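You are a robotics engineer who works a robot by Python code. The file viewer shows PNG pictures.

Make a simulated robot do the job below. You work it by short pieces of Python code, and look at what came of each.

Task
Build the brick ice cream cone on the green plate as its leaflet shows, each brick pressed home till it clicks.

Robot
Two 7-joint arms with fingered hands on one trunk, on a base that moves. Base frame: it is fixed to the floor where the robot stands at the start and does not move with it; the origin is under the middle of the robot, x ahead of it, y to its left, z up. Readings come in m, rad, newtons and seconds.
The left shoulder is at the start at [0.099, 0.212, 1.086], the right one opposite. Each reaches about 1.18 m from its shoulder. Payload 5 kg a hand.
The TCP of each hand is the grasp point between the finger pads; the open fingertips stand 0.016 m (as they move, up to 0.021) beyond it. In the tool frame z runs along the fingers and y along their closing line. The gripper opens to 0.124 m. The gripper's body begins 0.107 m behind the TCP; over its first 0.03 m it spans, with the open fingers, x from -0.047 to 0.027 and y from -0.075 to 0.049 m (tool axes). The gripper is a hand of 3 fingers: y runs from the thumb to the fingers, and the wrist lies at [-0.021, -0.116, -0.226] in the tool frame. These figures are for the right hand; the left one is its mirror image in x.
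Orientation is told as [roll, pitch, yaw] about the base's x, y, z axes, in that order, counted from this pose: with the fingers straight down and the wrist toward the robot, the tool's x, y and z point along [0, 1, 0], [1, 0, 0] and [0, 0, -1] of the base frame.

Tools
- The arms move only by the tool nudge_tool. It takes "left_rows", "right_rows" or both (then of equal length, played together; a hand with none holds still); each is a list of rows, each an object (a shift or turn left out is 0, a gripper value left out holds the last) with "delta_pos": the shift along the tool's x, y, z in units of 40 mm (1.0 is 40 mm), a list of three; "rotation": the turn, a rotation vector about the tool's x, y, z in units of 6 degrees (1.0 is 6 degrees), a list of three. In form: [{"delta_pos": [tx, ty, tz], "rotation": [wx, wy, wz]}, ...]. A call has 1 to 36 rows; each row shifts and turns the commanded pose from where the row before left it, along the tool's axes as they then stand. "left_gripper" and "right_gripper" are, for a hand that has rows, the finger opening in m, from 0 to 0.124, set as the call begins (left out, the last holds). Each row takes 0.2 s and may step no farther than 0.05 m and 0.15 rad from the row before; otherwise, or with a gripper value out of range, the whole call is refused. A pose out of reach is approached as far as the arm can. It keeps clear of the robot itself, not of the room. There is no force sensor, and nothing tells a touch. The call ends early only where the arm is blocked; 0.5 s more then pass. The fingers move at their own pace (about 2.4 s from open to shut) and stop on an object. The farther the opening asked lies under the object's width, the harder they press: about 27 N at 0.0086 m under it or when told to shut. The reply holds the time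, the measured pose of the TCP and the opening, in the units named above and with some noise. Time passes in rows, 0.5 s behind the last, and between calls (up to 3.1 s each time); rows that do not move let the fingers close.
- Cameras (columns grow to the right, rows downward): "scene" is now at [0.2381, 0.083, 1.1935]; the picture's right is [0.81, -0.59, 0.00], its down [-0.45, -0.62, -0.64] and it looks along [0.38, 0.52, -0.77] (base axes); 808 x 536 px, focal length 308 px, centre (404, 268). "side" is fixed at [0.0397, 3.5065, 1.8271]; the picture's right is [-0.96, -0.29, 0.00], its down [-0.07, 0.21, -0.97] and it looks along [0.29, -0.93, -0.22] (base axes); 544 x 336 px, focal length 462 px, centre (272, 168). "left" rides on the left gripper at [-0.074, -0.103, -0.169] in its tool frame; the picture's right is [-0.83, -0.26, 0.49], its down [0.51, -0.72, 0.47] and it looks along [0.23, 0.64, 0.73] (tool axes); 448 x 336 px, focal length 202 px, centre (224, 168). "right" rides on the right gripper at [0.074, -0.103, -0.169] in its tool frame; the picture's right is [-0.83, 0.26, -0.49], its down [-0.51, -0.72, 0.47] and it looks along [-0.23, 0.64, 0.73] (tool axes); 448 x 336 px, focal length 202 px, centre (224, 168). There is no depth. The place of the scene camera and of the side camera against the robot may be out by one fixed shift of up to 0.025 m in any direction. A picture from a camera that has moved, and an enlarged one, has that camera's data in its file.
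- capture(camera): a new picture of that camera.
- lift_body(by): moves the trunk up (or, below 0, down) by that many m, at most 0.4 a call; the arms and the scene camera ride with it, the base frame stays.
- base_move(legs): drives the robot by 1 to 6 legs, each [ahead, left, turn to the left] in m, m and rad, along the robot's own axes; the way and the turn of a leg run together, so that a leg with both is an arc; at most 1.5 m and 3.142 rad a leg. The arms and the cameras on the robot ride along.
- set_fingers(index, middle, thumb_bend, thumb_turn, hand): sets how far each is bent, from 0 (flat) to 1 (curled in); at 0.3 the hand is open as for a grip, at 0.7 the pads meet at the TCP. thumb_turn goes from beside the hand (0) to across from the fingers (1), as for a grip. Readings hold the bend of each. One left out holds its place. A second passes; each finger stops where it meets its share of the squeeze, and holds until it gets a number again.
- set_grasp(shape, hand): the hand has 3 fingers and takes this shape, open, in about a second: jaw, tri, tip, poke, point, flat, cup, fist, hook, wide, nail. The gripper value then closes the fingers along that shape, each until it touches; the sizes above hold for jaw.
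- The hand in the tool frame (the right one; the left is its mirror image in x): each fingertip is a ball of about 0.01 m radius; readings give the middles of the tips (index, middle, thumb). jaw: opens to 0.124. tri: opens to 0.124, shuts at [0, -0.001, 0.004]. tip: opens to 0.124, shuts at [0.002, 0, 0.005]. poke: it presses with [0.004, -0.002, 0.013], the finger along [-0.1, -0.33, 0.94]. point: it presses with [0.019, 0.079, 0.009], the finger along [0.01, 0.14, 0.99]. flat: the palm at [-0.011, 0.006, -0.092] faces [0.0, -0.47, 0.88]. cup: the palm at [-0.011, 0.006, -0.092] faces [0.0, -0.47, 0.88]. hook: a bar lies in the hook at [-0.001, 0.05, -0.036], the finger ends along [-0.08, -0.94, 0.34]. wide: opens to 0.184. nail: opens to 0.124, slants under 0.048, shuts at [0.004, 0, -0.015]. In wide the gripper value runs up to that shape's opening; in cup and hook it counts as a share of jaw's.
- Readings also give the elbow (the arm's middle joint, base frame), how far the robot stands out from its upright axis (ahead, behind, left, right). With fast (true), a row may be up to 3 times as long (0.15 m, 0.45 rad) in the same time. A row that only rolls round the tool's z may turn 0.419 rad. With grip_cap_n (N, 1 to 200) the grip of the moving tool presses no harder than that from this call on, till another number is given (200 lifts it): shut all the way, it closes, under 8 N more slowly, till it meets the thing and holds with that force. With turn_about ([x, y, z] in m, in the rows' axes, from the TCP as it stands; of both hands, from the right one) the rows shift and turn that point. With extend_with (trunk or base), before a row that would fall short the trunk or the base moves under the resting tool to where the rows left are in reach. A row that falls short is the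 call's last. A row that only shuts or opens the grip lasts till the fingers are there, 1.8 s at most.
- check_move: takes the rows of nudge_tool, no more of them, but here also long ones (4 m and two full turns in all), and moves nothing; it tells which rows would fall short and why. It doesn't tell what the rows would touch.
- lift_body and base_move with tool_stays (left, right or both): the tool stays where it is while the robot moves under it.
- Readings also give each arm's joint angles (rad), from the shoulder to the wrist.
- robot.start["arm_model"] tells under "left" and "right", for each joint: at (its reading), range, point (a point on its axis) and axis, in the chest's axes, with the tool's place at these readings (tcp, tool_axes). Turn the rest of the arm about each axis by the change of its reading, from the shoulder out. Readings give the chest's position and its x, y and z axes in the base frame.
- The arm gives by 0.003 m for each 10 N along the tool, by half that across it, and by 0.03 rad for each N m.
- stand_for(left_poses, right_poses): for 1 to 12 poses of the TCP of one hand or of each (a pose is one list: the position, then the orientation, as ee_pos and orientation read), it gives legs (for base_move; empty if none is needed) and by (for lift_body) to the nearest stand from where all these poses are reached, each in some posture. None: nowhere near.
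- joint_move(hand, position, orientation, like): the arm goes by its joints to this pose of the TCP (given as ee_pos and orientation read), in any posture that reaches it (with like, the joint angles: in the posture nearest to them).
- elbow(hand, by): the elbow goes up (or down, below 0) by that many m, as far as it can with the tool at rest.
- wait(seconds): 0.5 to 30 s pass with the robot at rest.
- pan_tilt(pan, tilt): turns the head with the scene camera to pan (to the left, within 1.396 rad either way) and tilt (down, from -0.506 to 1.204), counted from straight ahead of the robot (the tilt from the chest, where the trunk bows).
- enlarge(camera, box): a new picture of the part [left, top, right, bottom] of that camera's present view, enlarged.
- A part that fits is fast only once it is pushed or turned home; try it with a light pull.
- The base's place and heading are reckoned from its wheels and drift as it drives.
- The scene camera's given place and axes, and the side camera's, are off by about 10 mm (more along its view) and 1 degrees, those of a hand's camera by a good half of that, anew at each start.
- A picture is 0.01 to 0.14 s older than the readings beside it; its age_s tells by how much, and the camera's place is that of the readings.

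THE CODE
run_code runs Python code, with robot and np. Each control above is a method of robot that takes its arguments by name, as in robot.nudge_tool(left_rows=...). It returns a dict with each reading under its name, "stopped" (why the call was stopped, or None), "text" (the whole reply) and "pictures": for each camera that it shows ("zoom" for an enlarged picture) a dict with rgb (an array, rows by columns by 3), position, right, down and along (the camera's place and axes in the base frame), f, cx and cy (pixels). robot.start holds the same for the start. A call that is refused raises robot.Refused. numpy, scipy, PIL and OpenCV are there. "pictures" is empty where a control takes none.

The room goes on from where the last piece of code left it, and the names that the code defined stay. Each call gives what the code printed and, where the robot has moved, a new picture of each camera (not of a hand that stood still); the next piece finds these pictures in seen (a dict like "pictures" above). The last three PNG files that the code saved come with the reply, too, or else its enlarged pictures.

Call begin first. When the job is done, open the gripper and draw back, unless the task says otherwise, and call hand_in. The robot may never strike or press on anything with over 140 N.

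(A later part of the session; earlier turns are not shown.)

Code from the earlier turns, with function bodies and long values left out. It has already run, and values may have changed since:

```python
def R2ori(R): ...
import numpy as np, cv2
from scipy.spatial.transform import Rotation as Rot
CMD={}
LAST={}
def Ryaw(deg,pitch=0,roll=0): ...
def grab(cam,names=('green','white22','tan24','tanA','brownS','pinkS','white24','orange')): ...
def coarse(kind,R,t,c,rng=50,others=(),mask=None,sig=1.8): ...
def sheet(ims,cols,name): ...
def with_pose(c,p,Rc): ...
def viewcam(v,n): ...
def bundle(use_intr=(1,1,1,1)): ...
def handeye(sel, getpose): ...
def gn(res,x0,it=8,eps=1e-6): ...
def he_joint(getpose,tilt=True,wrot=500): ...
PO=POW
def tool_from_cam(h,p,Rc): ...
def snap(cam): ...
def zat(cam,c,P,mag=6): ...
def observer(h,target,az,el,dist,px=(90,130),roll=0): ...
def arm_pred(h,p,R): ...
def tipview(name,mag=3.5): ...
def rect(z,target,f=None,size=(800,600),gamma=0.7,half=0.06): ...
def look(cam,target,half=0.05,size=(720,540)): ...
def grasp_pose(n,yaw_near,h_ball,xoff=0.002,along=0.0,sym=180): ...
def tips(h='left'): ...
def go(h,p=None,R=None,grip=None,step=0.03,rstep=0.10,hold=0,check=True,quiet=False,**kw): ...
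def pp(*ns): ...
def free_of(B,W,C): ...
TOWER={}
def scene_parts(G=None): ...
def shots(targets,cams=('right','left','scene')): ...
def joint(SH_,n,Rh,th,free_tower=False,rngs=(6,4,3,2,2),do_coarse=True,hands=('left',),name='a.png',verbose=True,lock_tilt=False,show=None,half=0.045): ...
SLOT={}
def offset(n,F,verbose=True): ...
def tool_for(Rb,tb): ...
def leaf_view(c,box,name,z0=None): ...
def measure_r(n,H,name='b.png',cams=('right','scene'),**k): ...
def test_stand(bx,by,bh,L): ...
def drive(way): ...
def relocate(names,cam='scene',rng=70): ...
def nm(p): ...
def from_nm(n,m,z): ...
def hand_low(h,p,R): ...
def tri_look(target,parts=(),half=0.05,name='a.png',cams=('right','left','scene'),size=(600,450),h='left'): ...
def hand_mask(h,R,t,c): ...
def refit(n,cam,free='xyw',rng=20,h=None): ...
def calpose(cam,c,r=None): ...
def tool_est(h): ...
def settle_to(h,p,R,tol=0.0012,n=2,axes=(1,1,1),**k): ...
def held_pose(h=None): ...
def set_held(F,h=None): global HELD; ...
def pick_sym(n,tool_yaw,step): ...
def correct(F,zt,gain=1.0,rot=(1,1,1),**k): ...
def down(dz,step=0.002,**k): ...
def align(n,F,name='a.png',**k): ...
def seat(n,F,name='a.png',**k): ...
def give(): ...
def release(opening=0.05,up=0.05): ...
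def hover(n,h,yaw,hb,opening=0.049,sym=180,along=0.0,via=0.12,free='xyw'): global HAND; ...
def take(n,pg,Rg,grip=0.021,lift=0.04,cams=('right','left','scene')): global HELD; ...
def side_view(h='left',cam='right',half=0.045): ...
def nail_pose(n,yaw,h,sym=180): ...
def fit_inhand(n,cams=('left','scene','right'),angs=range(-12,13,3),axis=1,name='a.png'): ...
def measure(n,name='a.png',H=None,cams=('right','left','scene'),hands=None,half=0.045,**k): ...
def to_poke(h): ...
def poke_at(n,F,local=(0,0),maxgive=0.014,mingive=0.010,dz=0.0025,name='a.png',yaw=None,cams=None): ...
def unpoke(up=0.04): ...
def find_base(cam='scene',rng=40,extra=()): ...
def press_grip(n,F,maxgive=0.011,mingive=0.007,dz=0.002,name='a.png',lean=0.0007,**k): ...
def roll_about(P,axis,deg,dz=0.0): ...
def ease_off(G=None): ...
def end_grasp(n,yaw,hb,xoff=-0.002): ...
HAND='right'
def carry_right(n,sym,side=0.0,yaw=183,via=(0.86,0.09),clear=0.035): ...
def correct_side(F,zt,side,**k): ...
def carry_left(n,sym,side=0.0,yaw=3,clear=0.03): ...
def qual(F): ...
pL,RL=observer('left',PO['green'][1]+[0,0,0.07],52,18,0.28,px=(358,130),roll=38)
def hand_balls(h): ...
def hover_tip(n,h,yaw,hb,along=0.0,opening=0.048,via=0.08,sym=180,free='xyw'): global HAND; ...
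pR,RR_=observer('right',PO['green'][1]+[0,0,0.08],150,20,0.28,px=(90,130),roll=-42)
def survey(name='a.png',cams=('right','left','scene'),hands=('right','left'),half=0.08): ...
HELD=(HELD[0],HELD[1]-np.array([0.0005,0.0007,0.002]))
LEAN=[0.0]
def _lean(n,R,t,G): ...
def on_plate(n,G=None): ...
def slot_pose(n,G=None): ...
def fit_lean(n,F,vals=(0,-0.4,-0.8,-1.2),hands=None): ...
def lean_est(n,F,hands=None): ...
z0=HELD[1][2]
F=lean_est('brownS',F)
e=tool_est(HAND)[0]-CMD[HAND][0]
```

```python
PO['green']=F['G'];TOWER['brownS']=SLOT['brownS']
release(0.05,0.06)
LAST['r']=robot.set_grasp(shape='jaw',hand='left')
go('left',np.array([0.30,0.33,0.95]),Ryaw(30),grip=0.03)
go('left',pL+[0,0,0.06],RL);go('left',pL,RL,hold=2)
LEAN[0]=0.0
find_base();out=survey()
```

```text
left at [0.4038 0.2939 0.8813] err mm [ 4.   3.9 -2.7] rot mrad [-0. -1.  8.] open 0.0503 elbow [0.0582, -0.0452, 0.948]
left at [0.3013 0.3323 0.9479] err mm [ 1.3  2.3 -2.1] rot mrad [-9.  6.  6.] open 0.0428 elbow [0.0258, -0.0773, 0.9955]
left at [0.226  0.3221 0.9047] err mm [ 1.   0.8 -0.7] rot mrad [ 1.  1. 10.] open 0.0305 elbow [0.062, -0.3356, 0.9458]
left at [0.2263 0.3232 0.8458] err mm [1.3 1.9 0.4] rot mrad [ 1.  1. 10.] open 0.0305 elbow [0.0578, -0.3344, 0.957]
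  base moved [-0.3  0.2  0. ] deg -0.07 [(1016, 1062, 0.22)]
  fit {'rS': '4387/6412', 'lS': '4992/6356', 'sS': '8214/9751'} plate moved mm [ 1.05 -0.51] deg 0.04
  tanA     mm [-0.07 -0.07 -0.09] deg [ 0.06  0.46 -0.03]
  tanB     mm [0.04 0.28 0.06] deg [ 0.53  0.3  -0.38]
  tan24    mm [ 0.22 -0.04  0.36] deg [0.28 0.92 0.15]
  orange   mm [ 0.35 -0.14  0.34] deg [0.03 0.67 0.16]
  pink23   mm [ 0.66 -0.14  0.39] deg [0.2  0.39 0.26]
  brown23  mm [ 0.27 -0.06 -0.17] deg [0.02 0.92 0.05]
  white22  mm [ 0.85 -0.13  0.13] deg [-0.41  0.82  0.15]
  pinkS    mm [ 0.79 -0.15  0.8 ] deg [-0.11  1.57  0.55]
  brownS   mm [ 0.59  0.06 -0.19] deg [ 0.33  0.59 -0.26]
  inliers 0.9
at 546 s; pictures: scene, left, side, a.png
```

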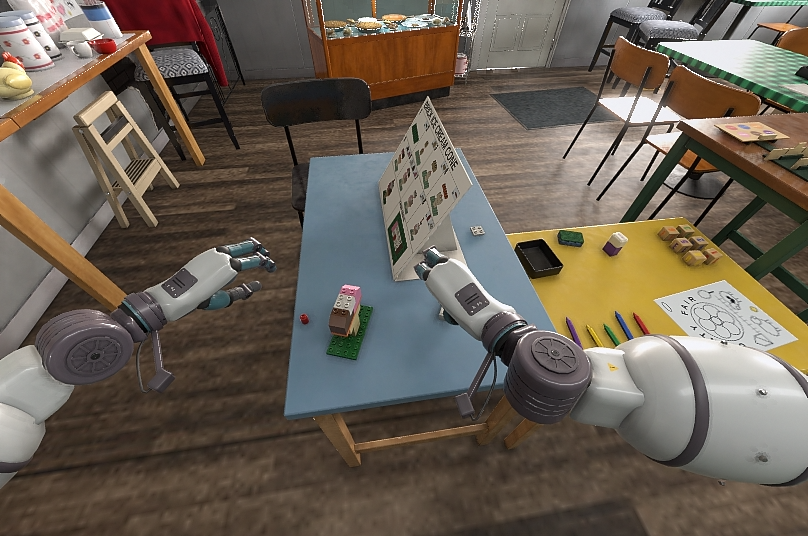

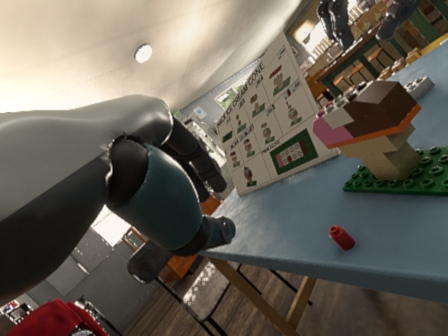

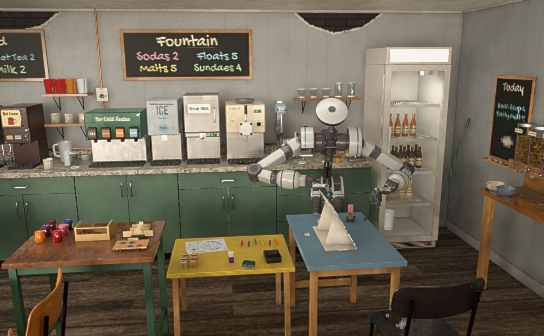

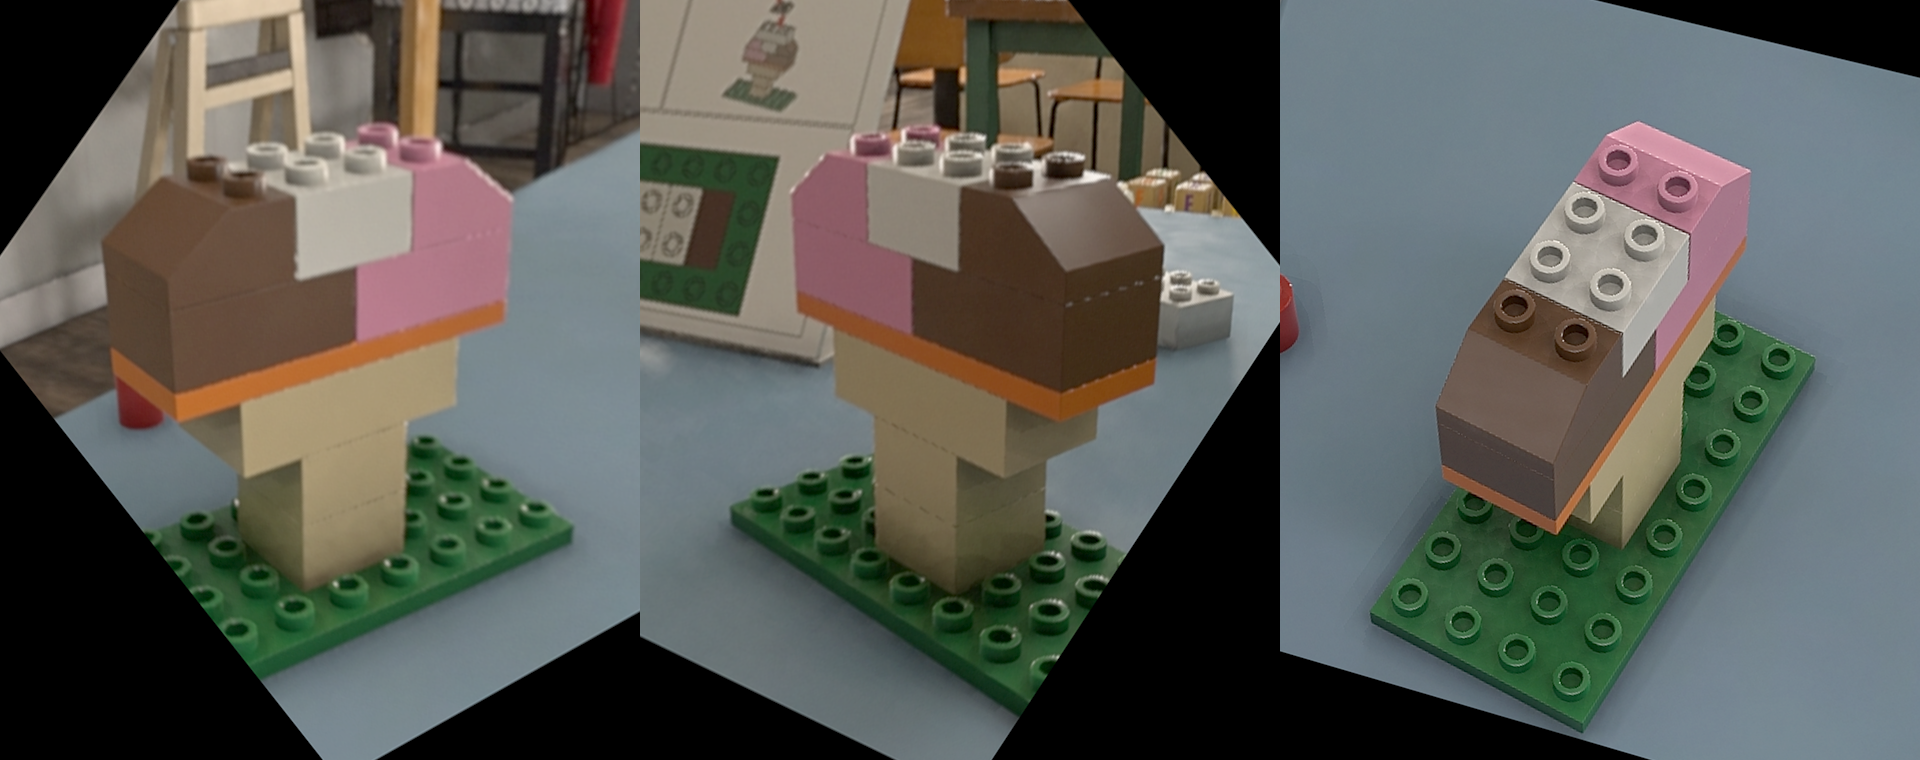

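```python
G=PO['green']
def P_(x,y,z): return PO['green'][1]+PO['green'][0]@np.array([x,y,z])
def seam_views(pts,cams=('right','left'),half=0.025,name='a.png',size=(640,520)):
    ims=[]
    for cam in cams:
        c=snap(cam)
        for p in pts:
            z=zat(cam,c,p,mag=6)
            ims.append(rect(z,p,half=half,size=size)['rgb'])
    sheet(ims,len(pts),name)
seam_views([P_(-0.036,0,0.088),P_(0.036,0,0.088),P_(0,0,0.033)],half=0.032)
```

```text
at 546 s; pictures: a.png
```

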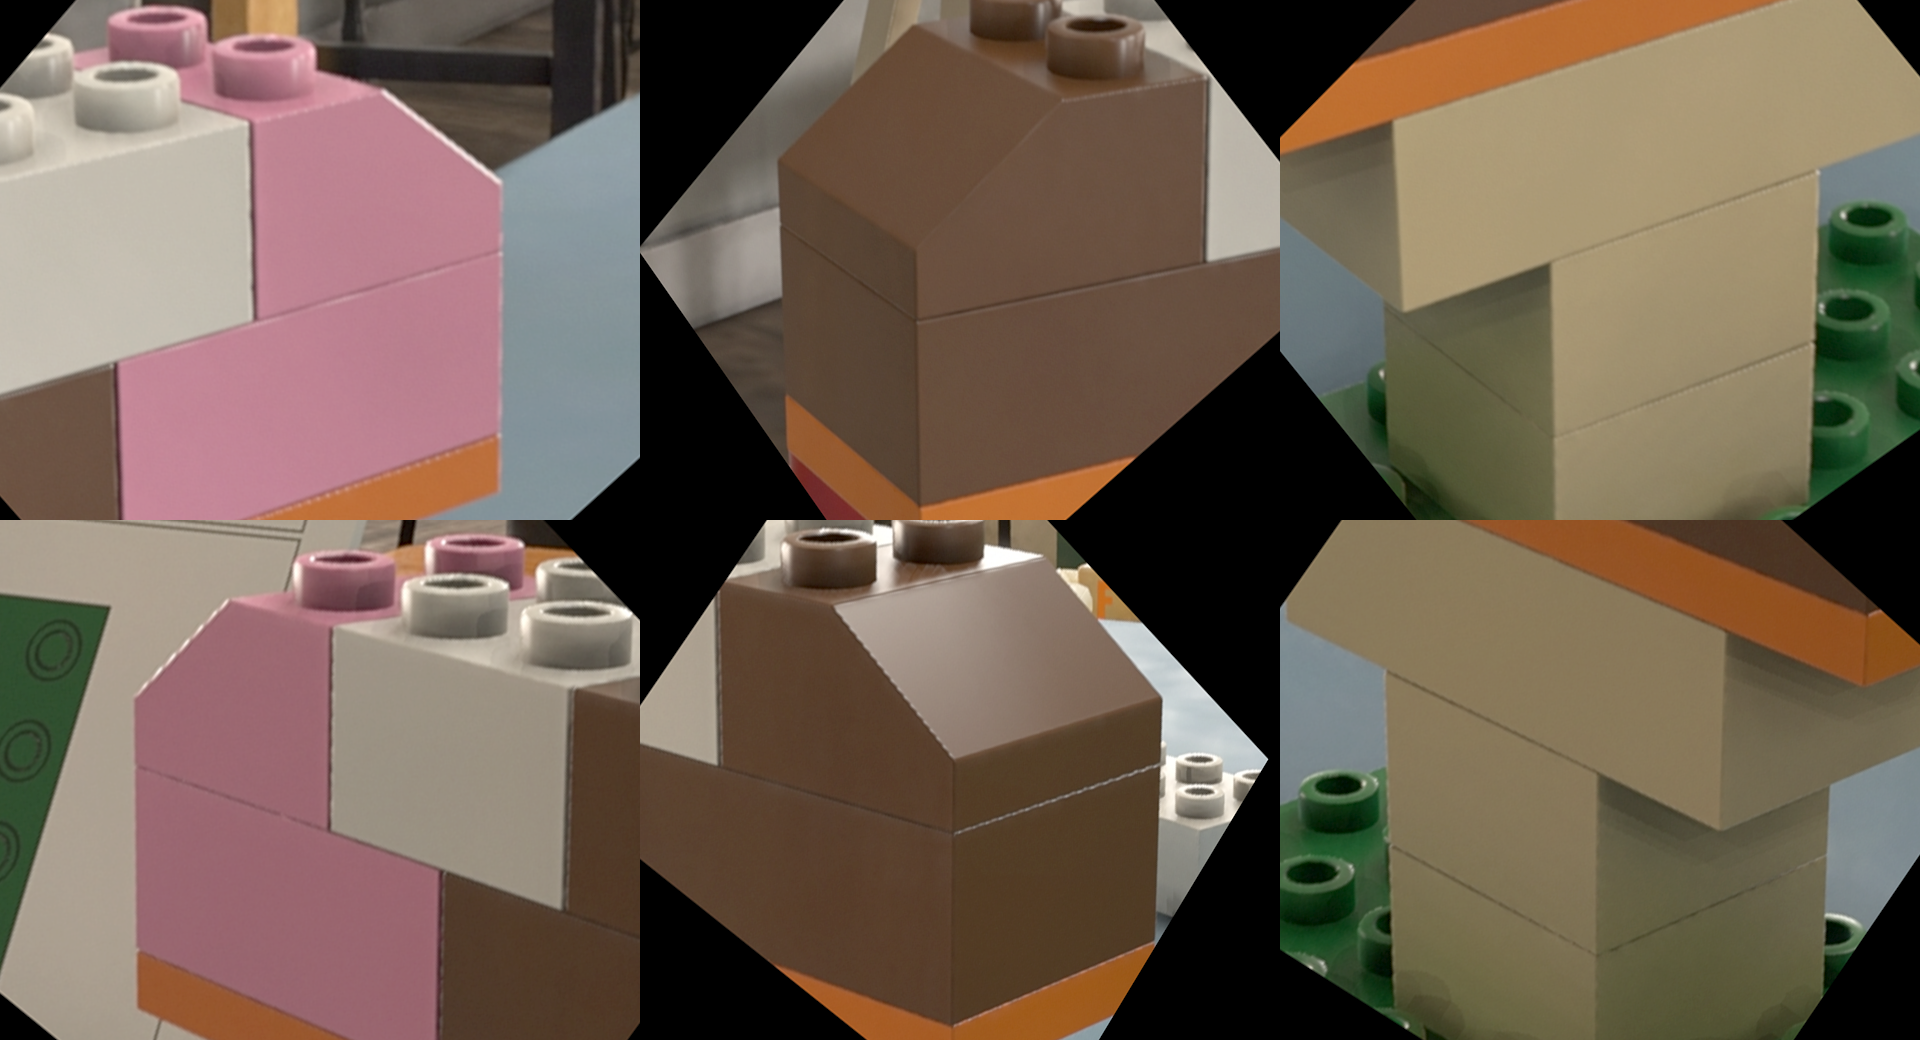

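```python
go('right',from_nm(0.72,0.10,0.91),RR_)
go('right',from_nm(0.76,0.11,0.90),Ryaw(176))
pg,Rg=hover('white24','right',176,0.0135)
print(pg,np.degrees(R2ori(Rg)))
i1=tri_look(PO['white24'][1]+[0,0,0.015],pp('white24'),name='a.png',h='right',cams=('right','scene','left'),half=0.07)
```

```text
right at [0.6034 0.3843 0.9085] err mm [-3.3  0.1 -1.5] rot mrad [1. 3. 4.] open 0.0292 elbow [1.2086, 0.2075, 1.0428]
right at [0.6364 0.4104 0.902 ] err mm [-2.6  0.7  2. ] rot mrad [ 2. -2.  1.] open 0.0295 elbow [1.1673, 0.2875, 1.1825]
right at [0.5877 0.4357 0.8586] err mm [-4.6  2.1  0.9] rot mrad [ 0.  0. -2.] open 0.0466 elbow [1.1259, 0.3248, 1.1642]
right at [0.5882 0.4356 0.7626] err mm [-4.1  2.   0.9] rot mrad [ 4.  1. -3.] open 0.0466 elbow [1.1075, 0.3273, 1.1273]
   trimmed [ 4.8 -2.3 -0.9] -> [-0.7 -0.9  0.6]
  refit white24 right [ 0.  -1.2  0. ] 0.09 [(362, 397, 0.34)]
[0.5924 0.4324 0.7377] [  0.       0.     176.2583]
at 553 s; pictures: scene, right, side, a.png
```

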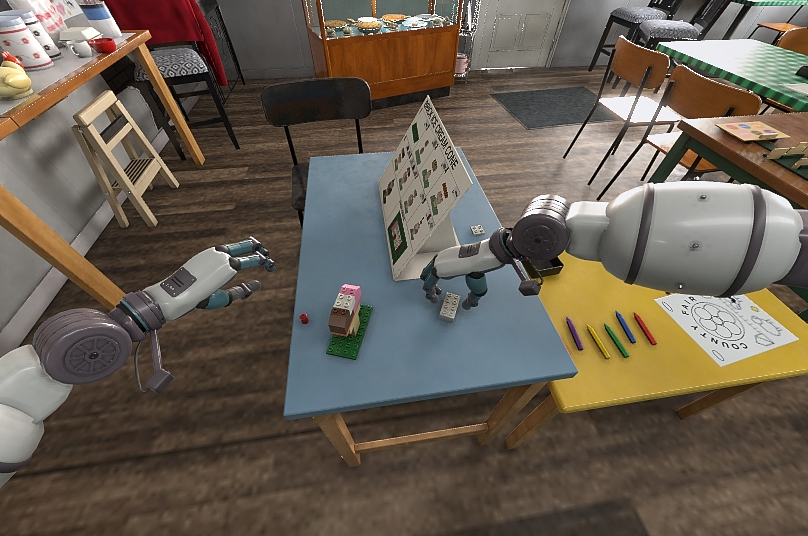

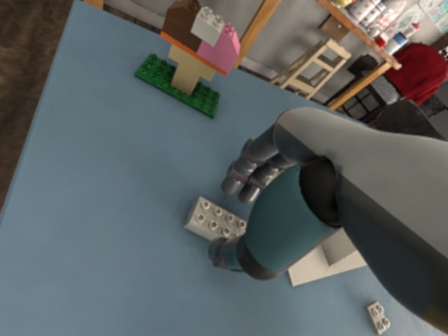

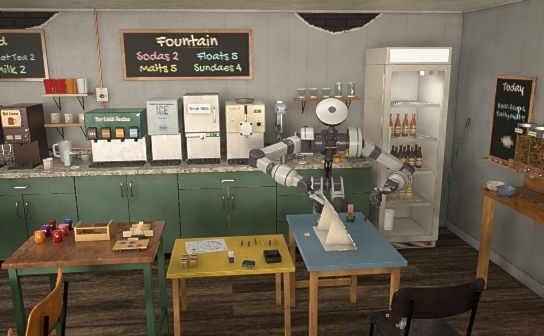

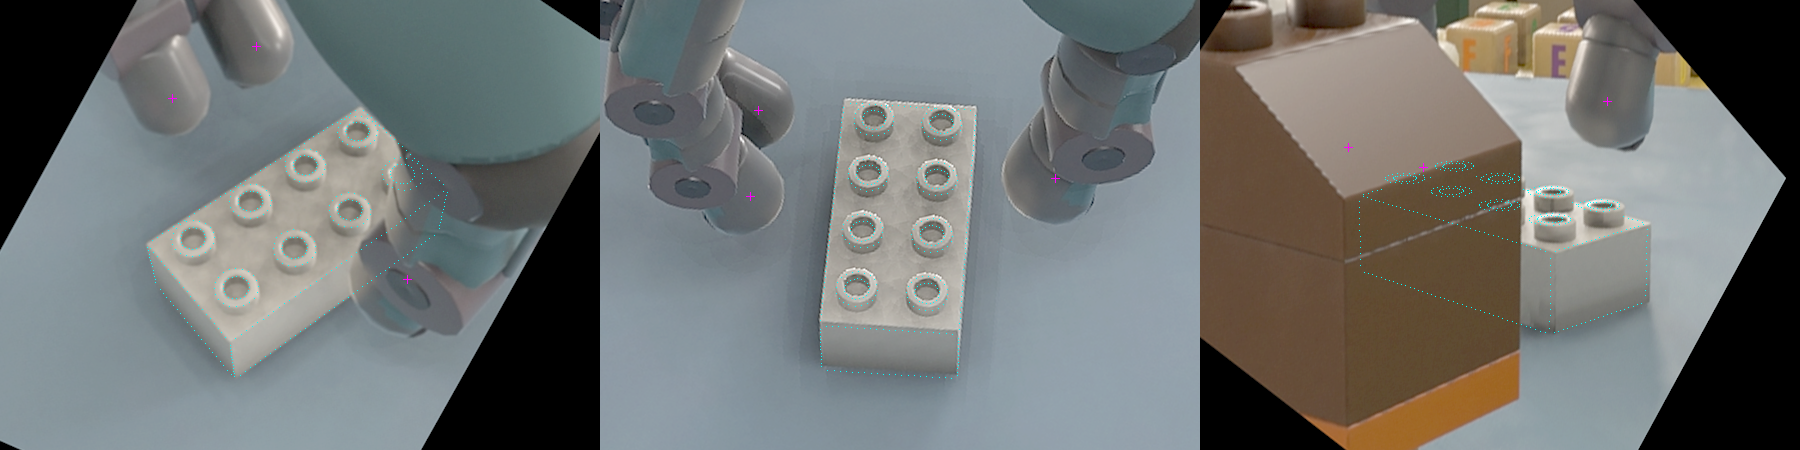

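```python
take('white24',pg,Rg,grip=0.021,lift=0.05,cams=('right','scene'))
H0=HELD
HELD=fit_inhand('white24',cams=('right','scene'),angs=range(-6,7,3),name='b.png')
pL2,RL2=observer('left',P_(0,0,0.085),52,20,0.28,px=(358,130),roll=38)
print(pL,pL2,np.degrees(Rot.from_matrix(RL2@RL.T).as_rotvec()))
```

```text
right at [0.5928 0.434  0.7382] err mm [-5.   2.9  1.9] rot mrad [2. 1. 5.] open 0.0466 elbow [1.1081, 0.3264, 1.113]
  off [0.2 1.7 0.2]
right at [0.5928 0.4339 0.7383] err mm [-5.   2.8  2. ] rot mrad [2. 1. 5.] open 0.0269 elbow [1.1081, 0.3264, 1.113]
right at [0.5938 0.4314 0.7842] err mm [-4.   0.3 -2.1] rot mrad [2. 1. 5.] open 0.0274 elbow [1.1171, 0.3245, 1.1321]
  in hand 6 [(316, 326, 0.3)] shift in tool mm [-0.7  0.4 -1. ] turn in tool deg [0.2 0.7 0.2]
[0.225  0.3213 0.8454] [0.2273 0.3211 0.8642] [-1.576   1.2313  0.    ]
at 558 s; pictures: scene, right, side, a.png, b.png
```

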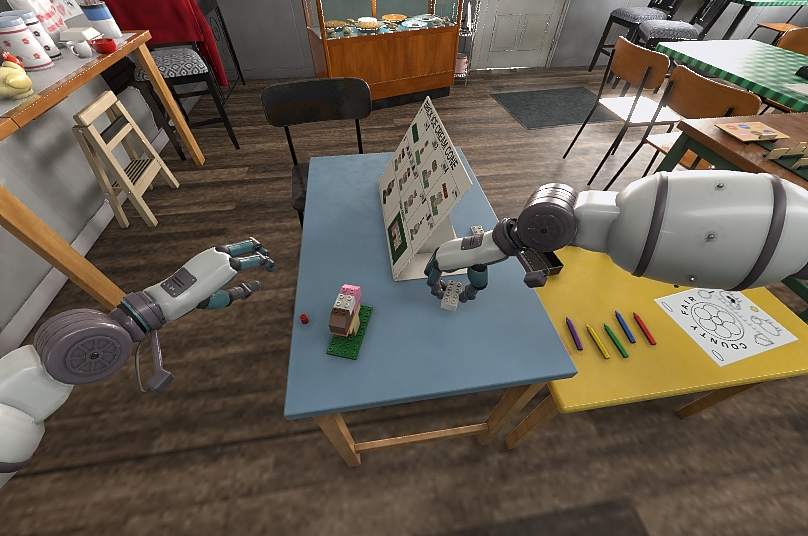

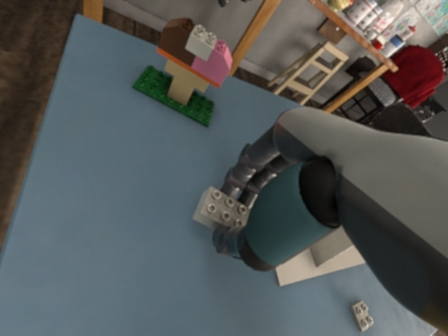

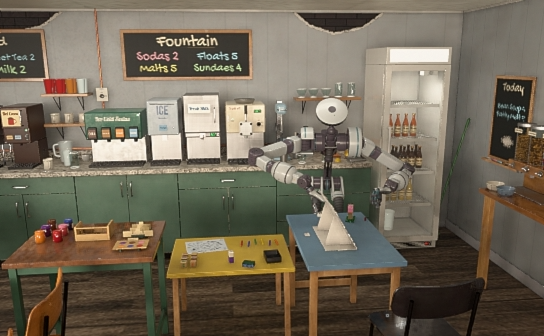

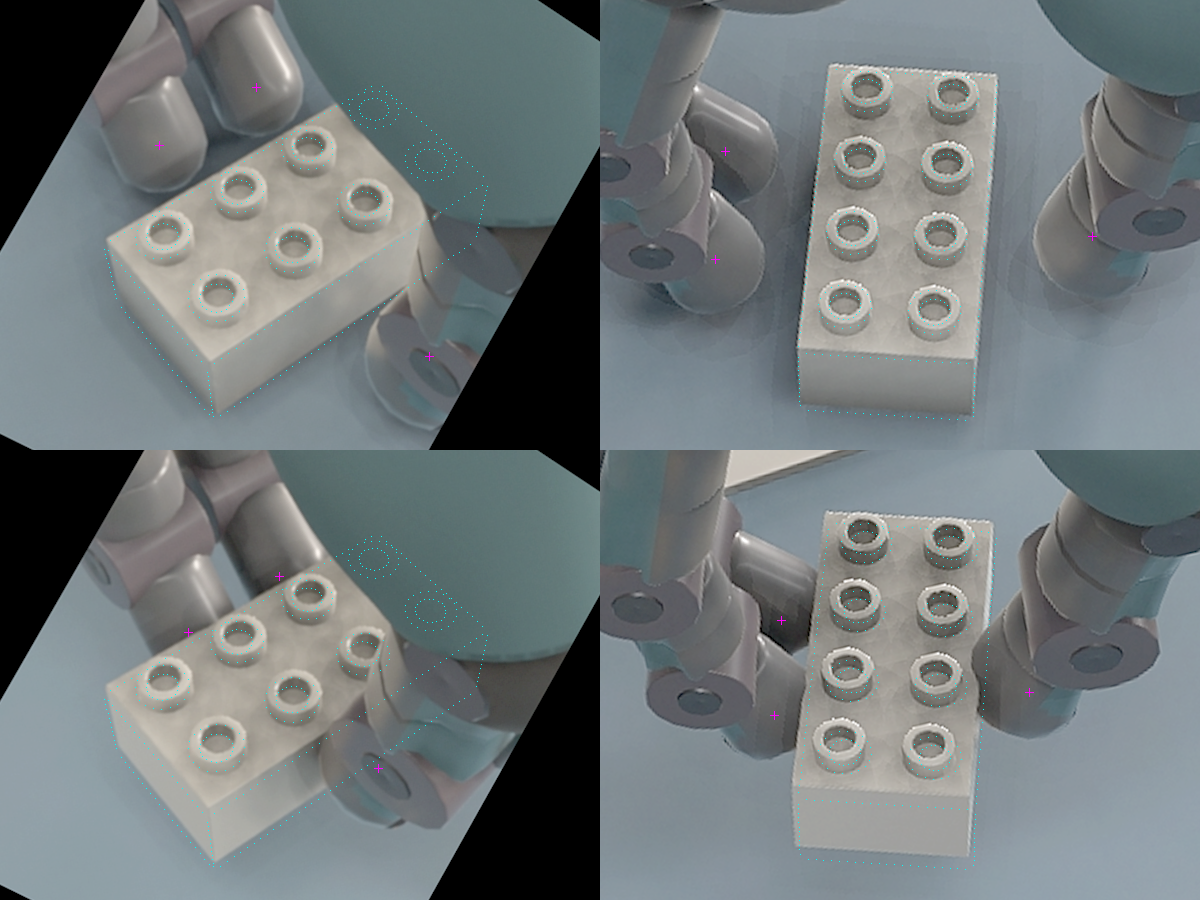

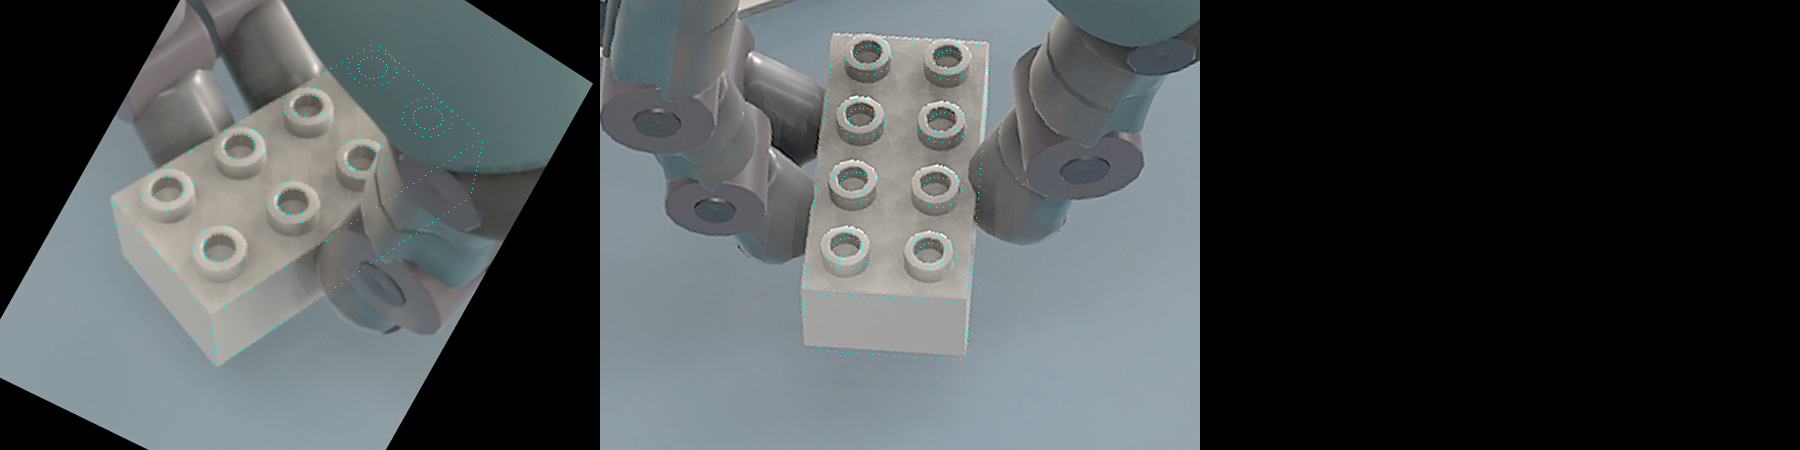

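```python
pL,RL=observer('left',P_(0,0,0.09),52,21,0.28,px=(358,130),roll=38)
go('left',pL,RL,hold=1)
LEAN[0]=0.7
carry_right('white24',180,via=(0.72,0.11))
F=measure('white24');set_held(F);F=lean_est('white24',F)
```

```text
left at [0.231  0.3222 0.8712] err mm [3.  0.2 0.1] rot mrad [-2.  2. 11.] open 0.0303 elbow [0.0762, -0.3318, 0.9304]
  yaw off 1.7156215796280208
right at [0.6003 0.3959 0.8927] err mm [-2.3  2.6  0.8] rot mrad [ 6. -0.  0.] open 0.0274 elbow [1.1362, 0.3102, 1.1776]
right at [0.3968 0.3242 0.8941] err mm [-4.   2.7  2.2] rot mrad [ 2. -2.  3.] open 0.0272 elbow [0.9475, 0.3976, 1.1741]
right at [0.4011 0.3203 0.8579] err mm [-4.4  1.6  1. ] rot mrad [2. 0. 3.] open 0.0272 elbow [0.9539, 0.3954, 1.1546]
  fit {'rS': '1823/2333', 'rH': '612/631', 'lS': '2080/2556', 'lH': '325/404', 'sS': '2895/3198', 'sH': '853/870'} plate moved mm [-1.13  0.8 ] deg 0.01
  white24 offset mm (x,y,z) [ 1.7  -1.58 11.51] turn deg [ 1.75  0.66 -0.87]
   lean [(0.35, 0.725), (0.7, 0.722), (1.05, 0.702), (1.4, 0.691)]
  white24 offset mm (x,y,z) [ 1.69 -1.73 11.68] turn deg [ 2.01  0.49 -0.91]
at 563 s; pictures: scene, right, left, side, a.png
```

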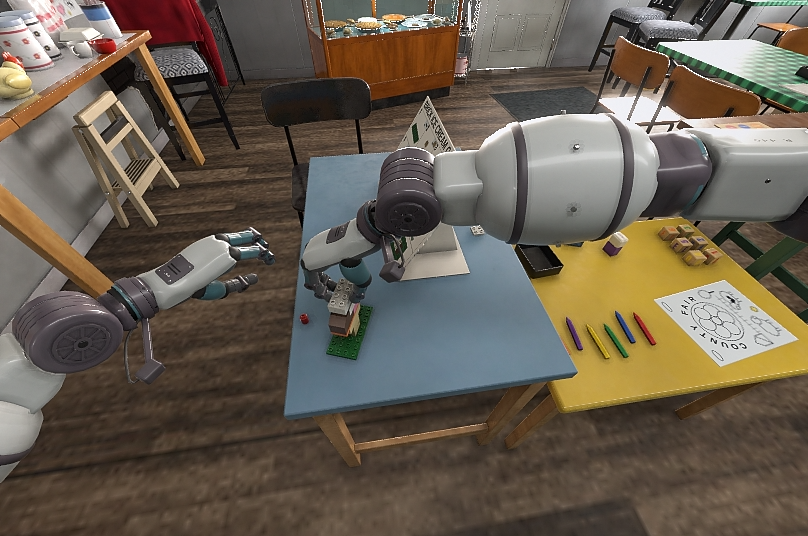

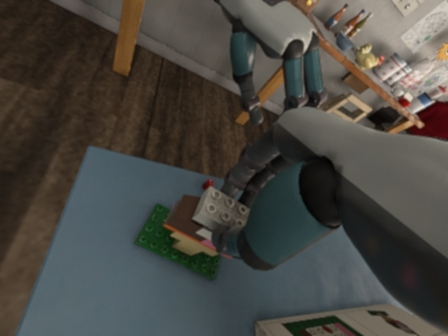

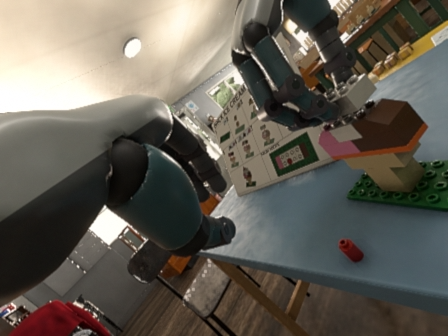

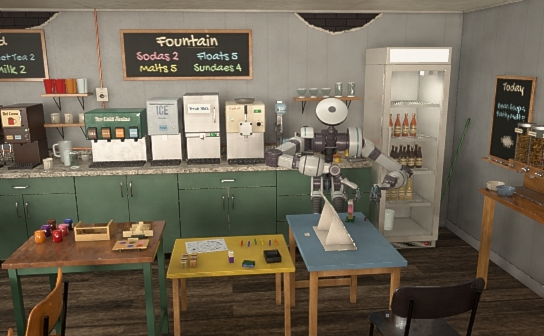

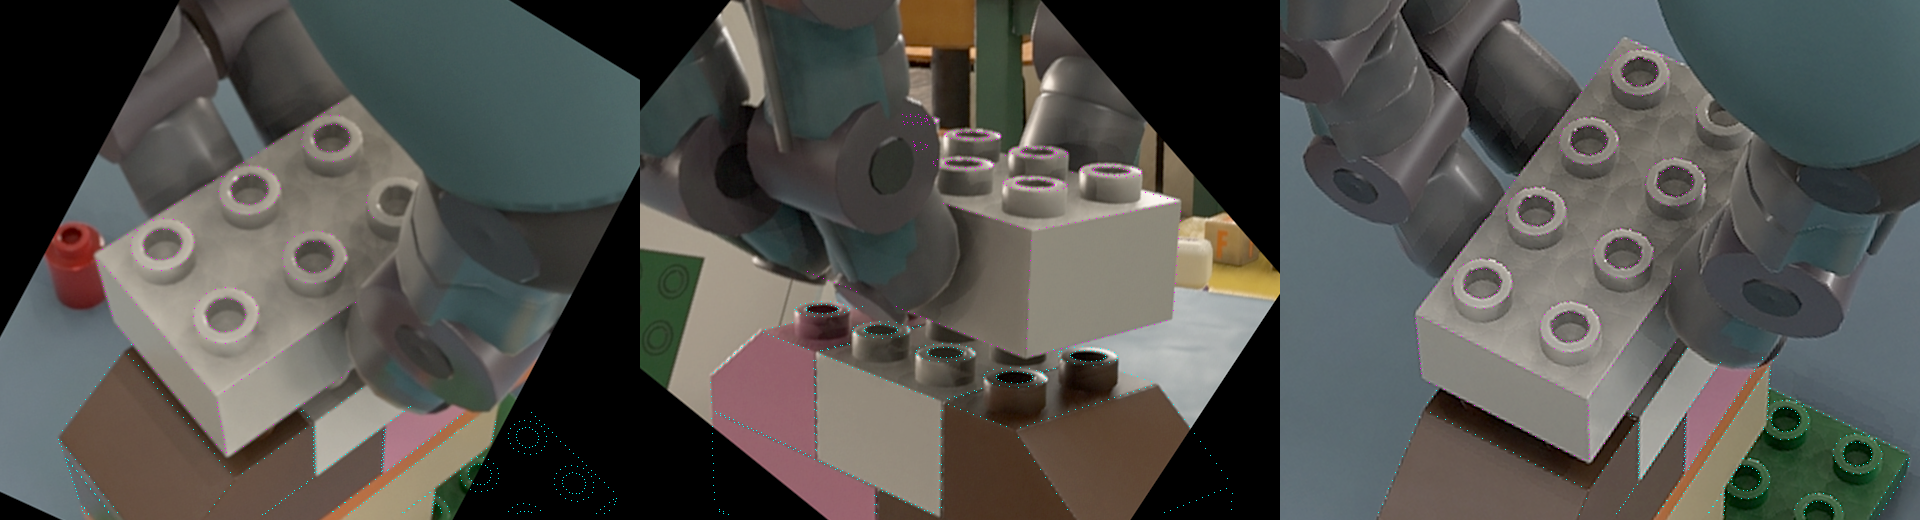

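```python
LEAN[0]=0.6
F=measure('white24');set_held(F);PO['green']=F['G']
F=align('white24',F)
F=seat('white24',F)
PO['green']=F['G']
F=lean_est('white24',F)
print(give())
```

```text
fit {'rS': '1828/2333', 'rH': '611/631', 'lS': '2085/2551', 'lH': '323/404', 'sS': '2886/3197', 'sH': '853/870'} plate moved mm [-1.12  0.73] deg 0.02
  white24 offset mm (x,y,z) [ 1.72 -1.63 11.53] turn deg [ 1.83  0.66 -0.88]
  fit {'rS': '1762/2280', 'rH': '606/629', 'lS': '1900/2373', 'lH': '351/453', 'sS': '2902/3231', 'sH': '873/888'} plate moved mm [ 0.38 -0.47] deg -0.07
  white24 offset mm (x,y,z) [-0.39  0.26  6.98] turn deg [0.1  0.13 0.04]
  fit {'rS': '1765/2274', 'rH': '590/608', 'lS': '1831/2209', 'lH': '351/441', 'sS': '2894/3233', 'sH': '861/872'} plate moved mm [ 0.27 -0.36] deg -0.07
  white24 offset mm (x,y,z) [-0.31  0.41  5.09] turn deg [0.14 0.04 0.5 ]
right at [0.4003 0.3217 0.8515] err mm [-3.9  1.3  2.3] rot mrad [ 4.  1. -1.] open 0.0271 elbow [0.9468, 0.3947, 1.1501]
  fit {'rS': '1774/2270', 'rH': '615/635', 'lS': '1827/2199', 'lH': '357/470', 'sS': '2902/3233', 'sH': '872/888'} plate moved mm [ 0.63 -0.4 ] deg -0.08
  white24 offset mm (x,y,z) [-0.37  0.36  4.09] turn deg [0.07 0.03 0.55]
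right at [0.399  0.3228 0.8494] err mm [-5.5  2.7  1.7] rot mrad [ 6.  4. -1.] open 0.0271 elbow [0.9444, 0.401, 1.1501]
  fit {'rS': '1762/2302', 'rH': '605/621', 'lS': '1775/2206', 'lH': '376/490', 'sS': '2912/3237', 'sH': '867/874'} plate moved mm [0.22 0.71] deg 0.10
  white24 offset mm (x,y,z) [ 0.03 -0.1   3.52] turn deg [0.02 0.04 0.19]
right at [0.399  0.3227 0.8492] err mm [-5.5  2.5  2.5] rot mrad [ 6.  4. -1.] open 0.0271 elbow [0.9444, 0.401, 1.1501]
  fit {'rS': '1787/2303', 'rH': '601/621', 'lS': '1797/2205', 'lH': '383/491', 'sS': '2928/3235', 'sH': '868/874'} plate moved mm [0.23 0.63] deg 0.11
  white24 offset mm (x,y,z) [-0.   -0.1   3.35] turn deg [ 0.13 -0.01  0.18]
  seated
   lean [(0.25, 0.84), (0.6, 0.837), (0.95, 0.807), (1.3, 0.755)]
  white24 offset mm (x,y,z) [ 0.03 -0.29  3.45] turn deg [0.39 0.02 0.18]
0.002424581991890773
at 567 s; pictures: scene, right, side, a.png
```

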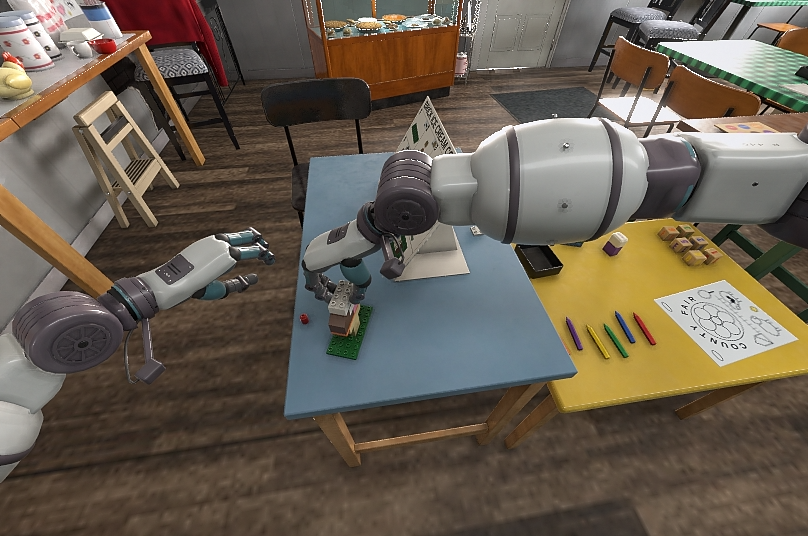

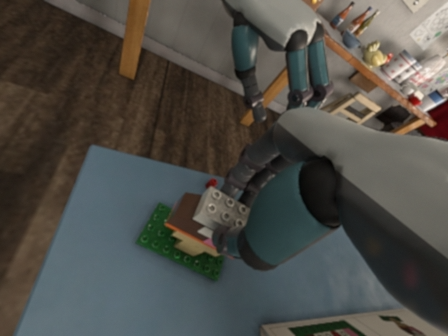

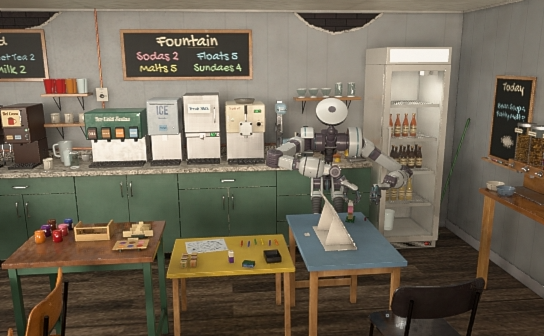

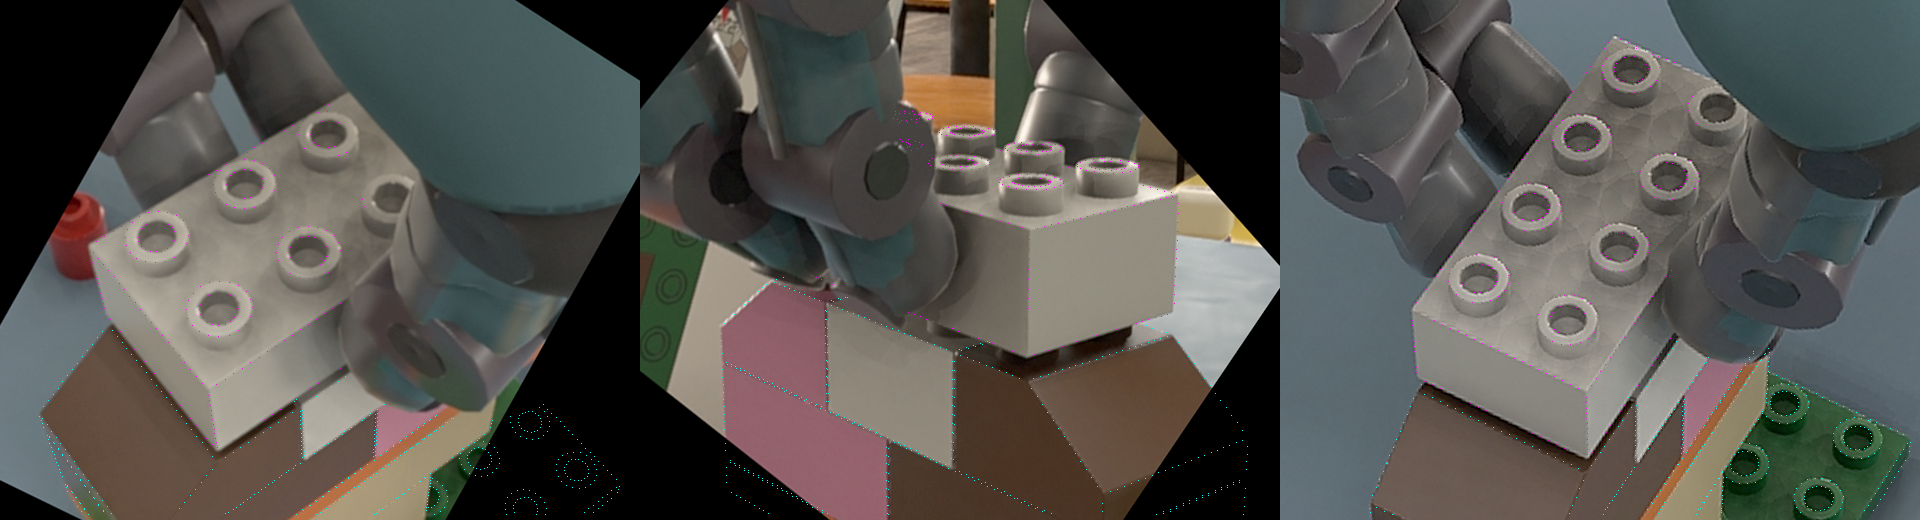

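```python
LEAN[0]=0.2
F=press_grip('white24',F,maxgive=0.0125,mingive=0.011,dz=0.002)
F=lean_est('white24',F)
```

```text
white24 offset mm (x,y,z) [ 0.04 -0.29  3.32] turn deg [0.4  0.05 0.18]
   hand-cmd [-5.3  2.5  4.6] slip 0.1 mm, plate [-0.1 -0.4] {'r': '0.76', 'l': '0.84', 's': '0.90'}
  white24 offset mm (x,y,z) [ 0.09 -0.31  3.12] turn deg [0.51 0.04 0.19]
   hand-cmd [-4.4  2.1  5.4] slip 0.2 mm, plate [ 0.3 -0.5] {'r': '0.78', 'l': '0.83', 's': '0.89'}
  white24 offset mm (x,y,z) [ 0.06 -0.28  2.93] turn deg [0.47 0.16 0.23]
   hand-cmd [-4.3  2.3  7. ] slip 0.4 mm, plate [ 0.2 -0.8] {'r': '0.77', 'l': '0.83', 's': '0.90'}
  white24 offset mm (x,y,z) [ 0.02 -0.23  2.66] turn deg [0.53 0.21 0.27]
   hand-cmd [-5.5  1.7  9. ] slip 0.5 mm, plate [-0.6 -1. ] {'r': '0.78', 'l': '0.84', 's': '0.90'}
  white24 offset mm (x,y,z) [ 0.02 -0.23  0.58] turn deg [ 1.   -1.23  0.3 ]
   hand-cmd [-5.1  2.3  8.2] slip 0.6 mm, plate [-0.3 -0.7] {'r': '0.79', 'l': '0.83', 's': '0.90'}
  white24 offset mm (x,y,z) [ 0.04 -0.26  0.2 ] turn deg [ 0.54 -0.97  0.27]
   hand-cmd [-5.5  2.3  9.9] slip 0.9 mm, plate [-0.4 -0.9] {'r': '0.80', 'l': '0.84', 's': '0.91'}
  white24 offset mm (x,y,z) [ 0.01 -0.28 -0.06] turn deg [0.44 0.05 0.22]
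   hand-cmd [-6.6  2.7 10.4] slip 2.1 mm, plate [-0.6 -0.6] {'r': '0.79', 'l': '0.85', 's': '0.90'}
  white24 offset mm (x,y,z) [-0.   -0.25 -0.06] turn deg [0.47 0.11 0.26]
   hand-cmd [-6.6  2.3 13. ] slip 1.9 mm, plate [-0.7 -0.8] {'r': '0.79', 'l': '0.84', 's': '0.89'}
   lean [(-0.15, 0.827), (0.2, 0.847), (0.55, 0.84), (0.9, 0.805)]
  white24 offset mm (x,y,z) [ 0.02 -0.25 -0.04] turn deg [0.5  0.09 0.23]
at 571 s; pictures: scene, right, side, a.png
```

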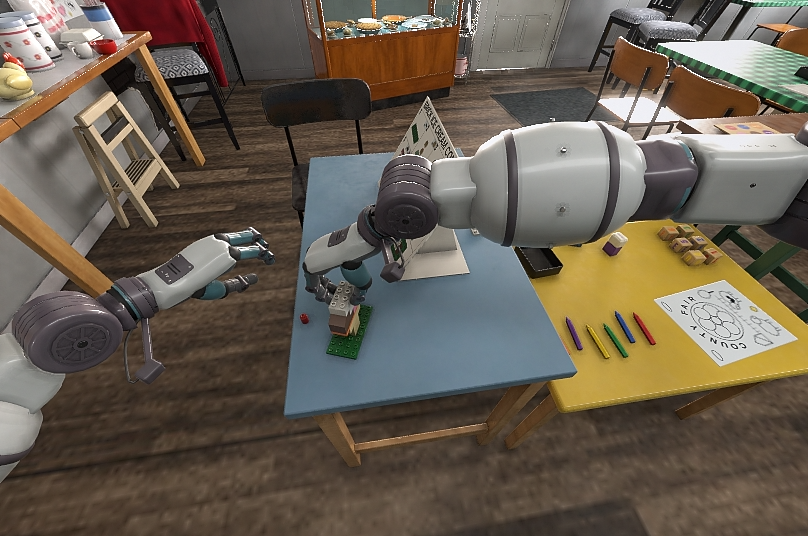

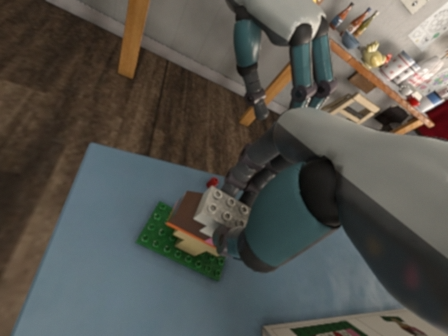

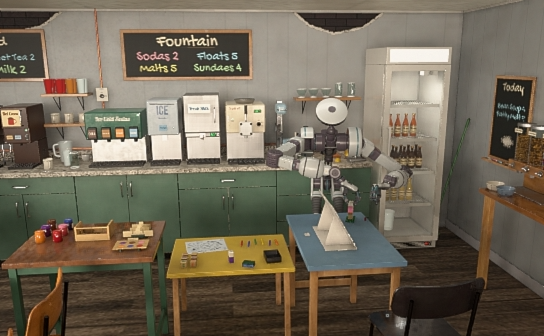

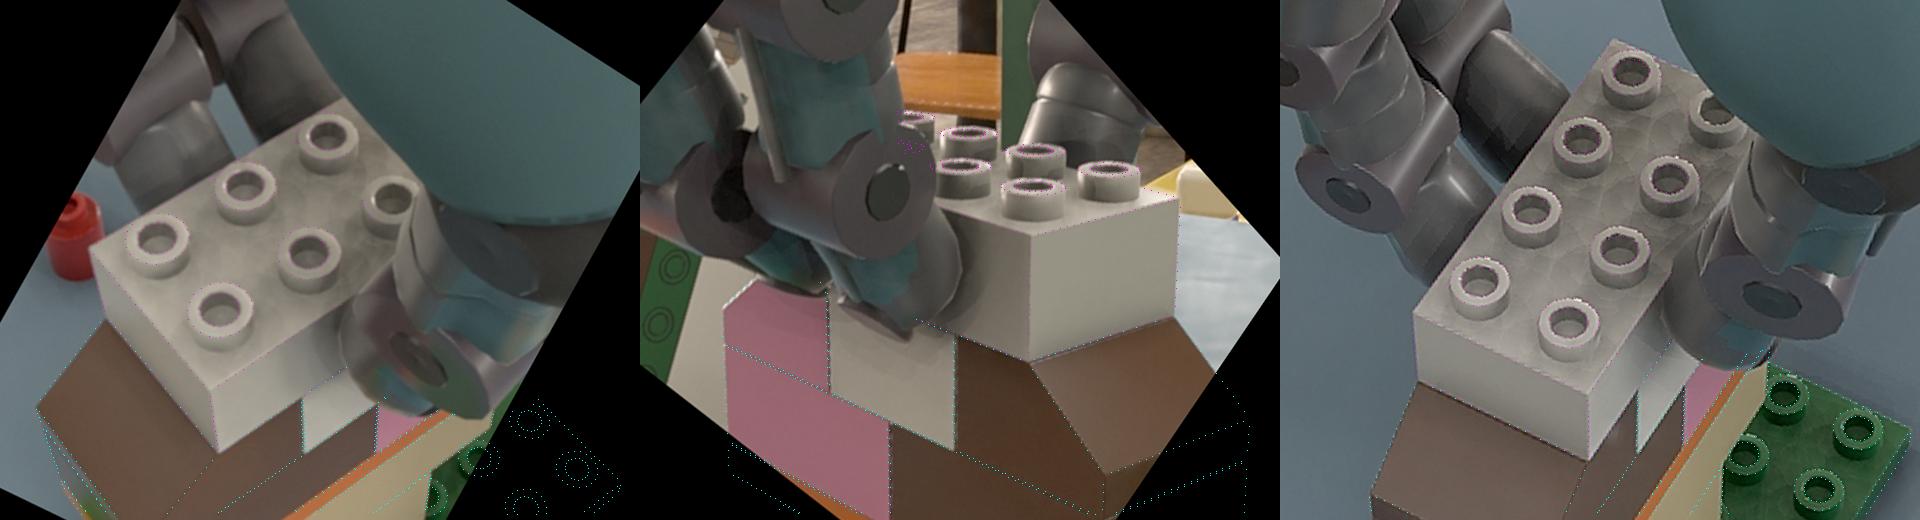

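```python
PO['green']=F['G'];TOWER['white24']=SLOT['white24'];LEAN[0]=0
out=survey()
seam_views([P_(-0.02,-0.016,0.108),P_(0.02,-0.016,0.108),P_(0,0,0.033)],cams=('left',),half=0.032,name='b.png')
```

```text
fit {'rS': '5029/6450', 'lS': '4873/6020', 'sS': '7603/8575'} plate moved mm [0.04 0.25] deg -0.03
  tanA     mm [ 0.   -0.11 -0.09] deg [-0.37  0.37 -0.1 ]
  tanB     mm [ 0.07 -0.09 -0.55] deg [-0.34  0.37  0.09]
  tan24    mm [0.27 0.02 0.34] deg [0.64 0.64 0.16]
  orange   mm [ 0.34 -0.17  0.29] deg [0.29 0.22 0.12]
  pink23   mm [ 0.53 -0.15  0.09] deg [ 0.18 -0.15  0.19]
  brown23  mm [ 0.16 -0.17 -0.12] deg [-0.04  0.25  0.13]
  white22  mm [ 0.59 -0.24 -0.1 ] deg [-0.45  1.07  0.25]
  pinkS    mm [ 7.84 -4.75  2.46] deg [-0.28  0.04 -0.39]
  brownS   mm [ 0.27 -0.07 -0.04] deg [-0.12  0.47  0.28]
  white24  mm [ 0.67 -0.17  0.04] deg [0.   0.74 0.27]
  inliers 0.93
at 571 s; pictures: a.png, b.png
```

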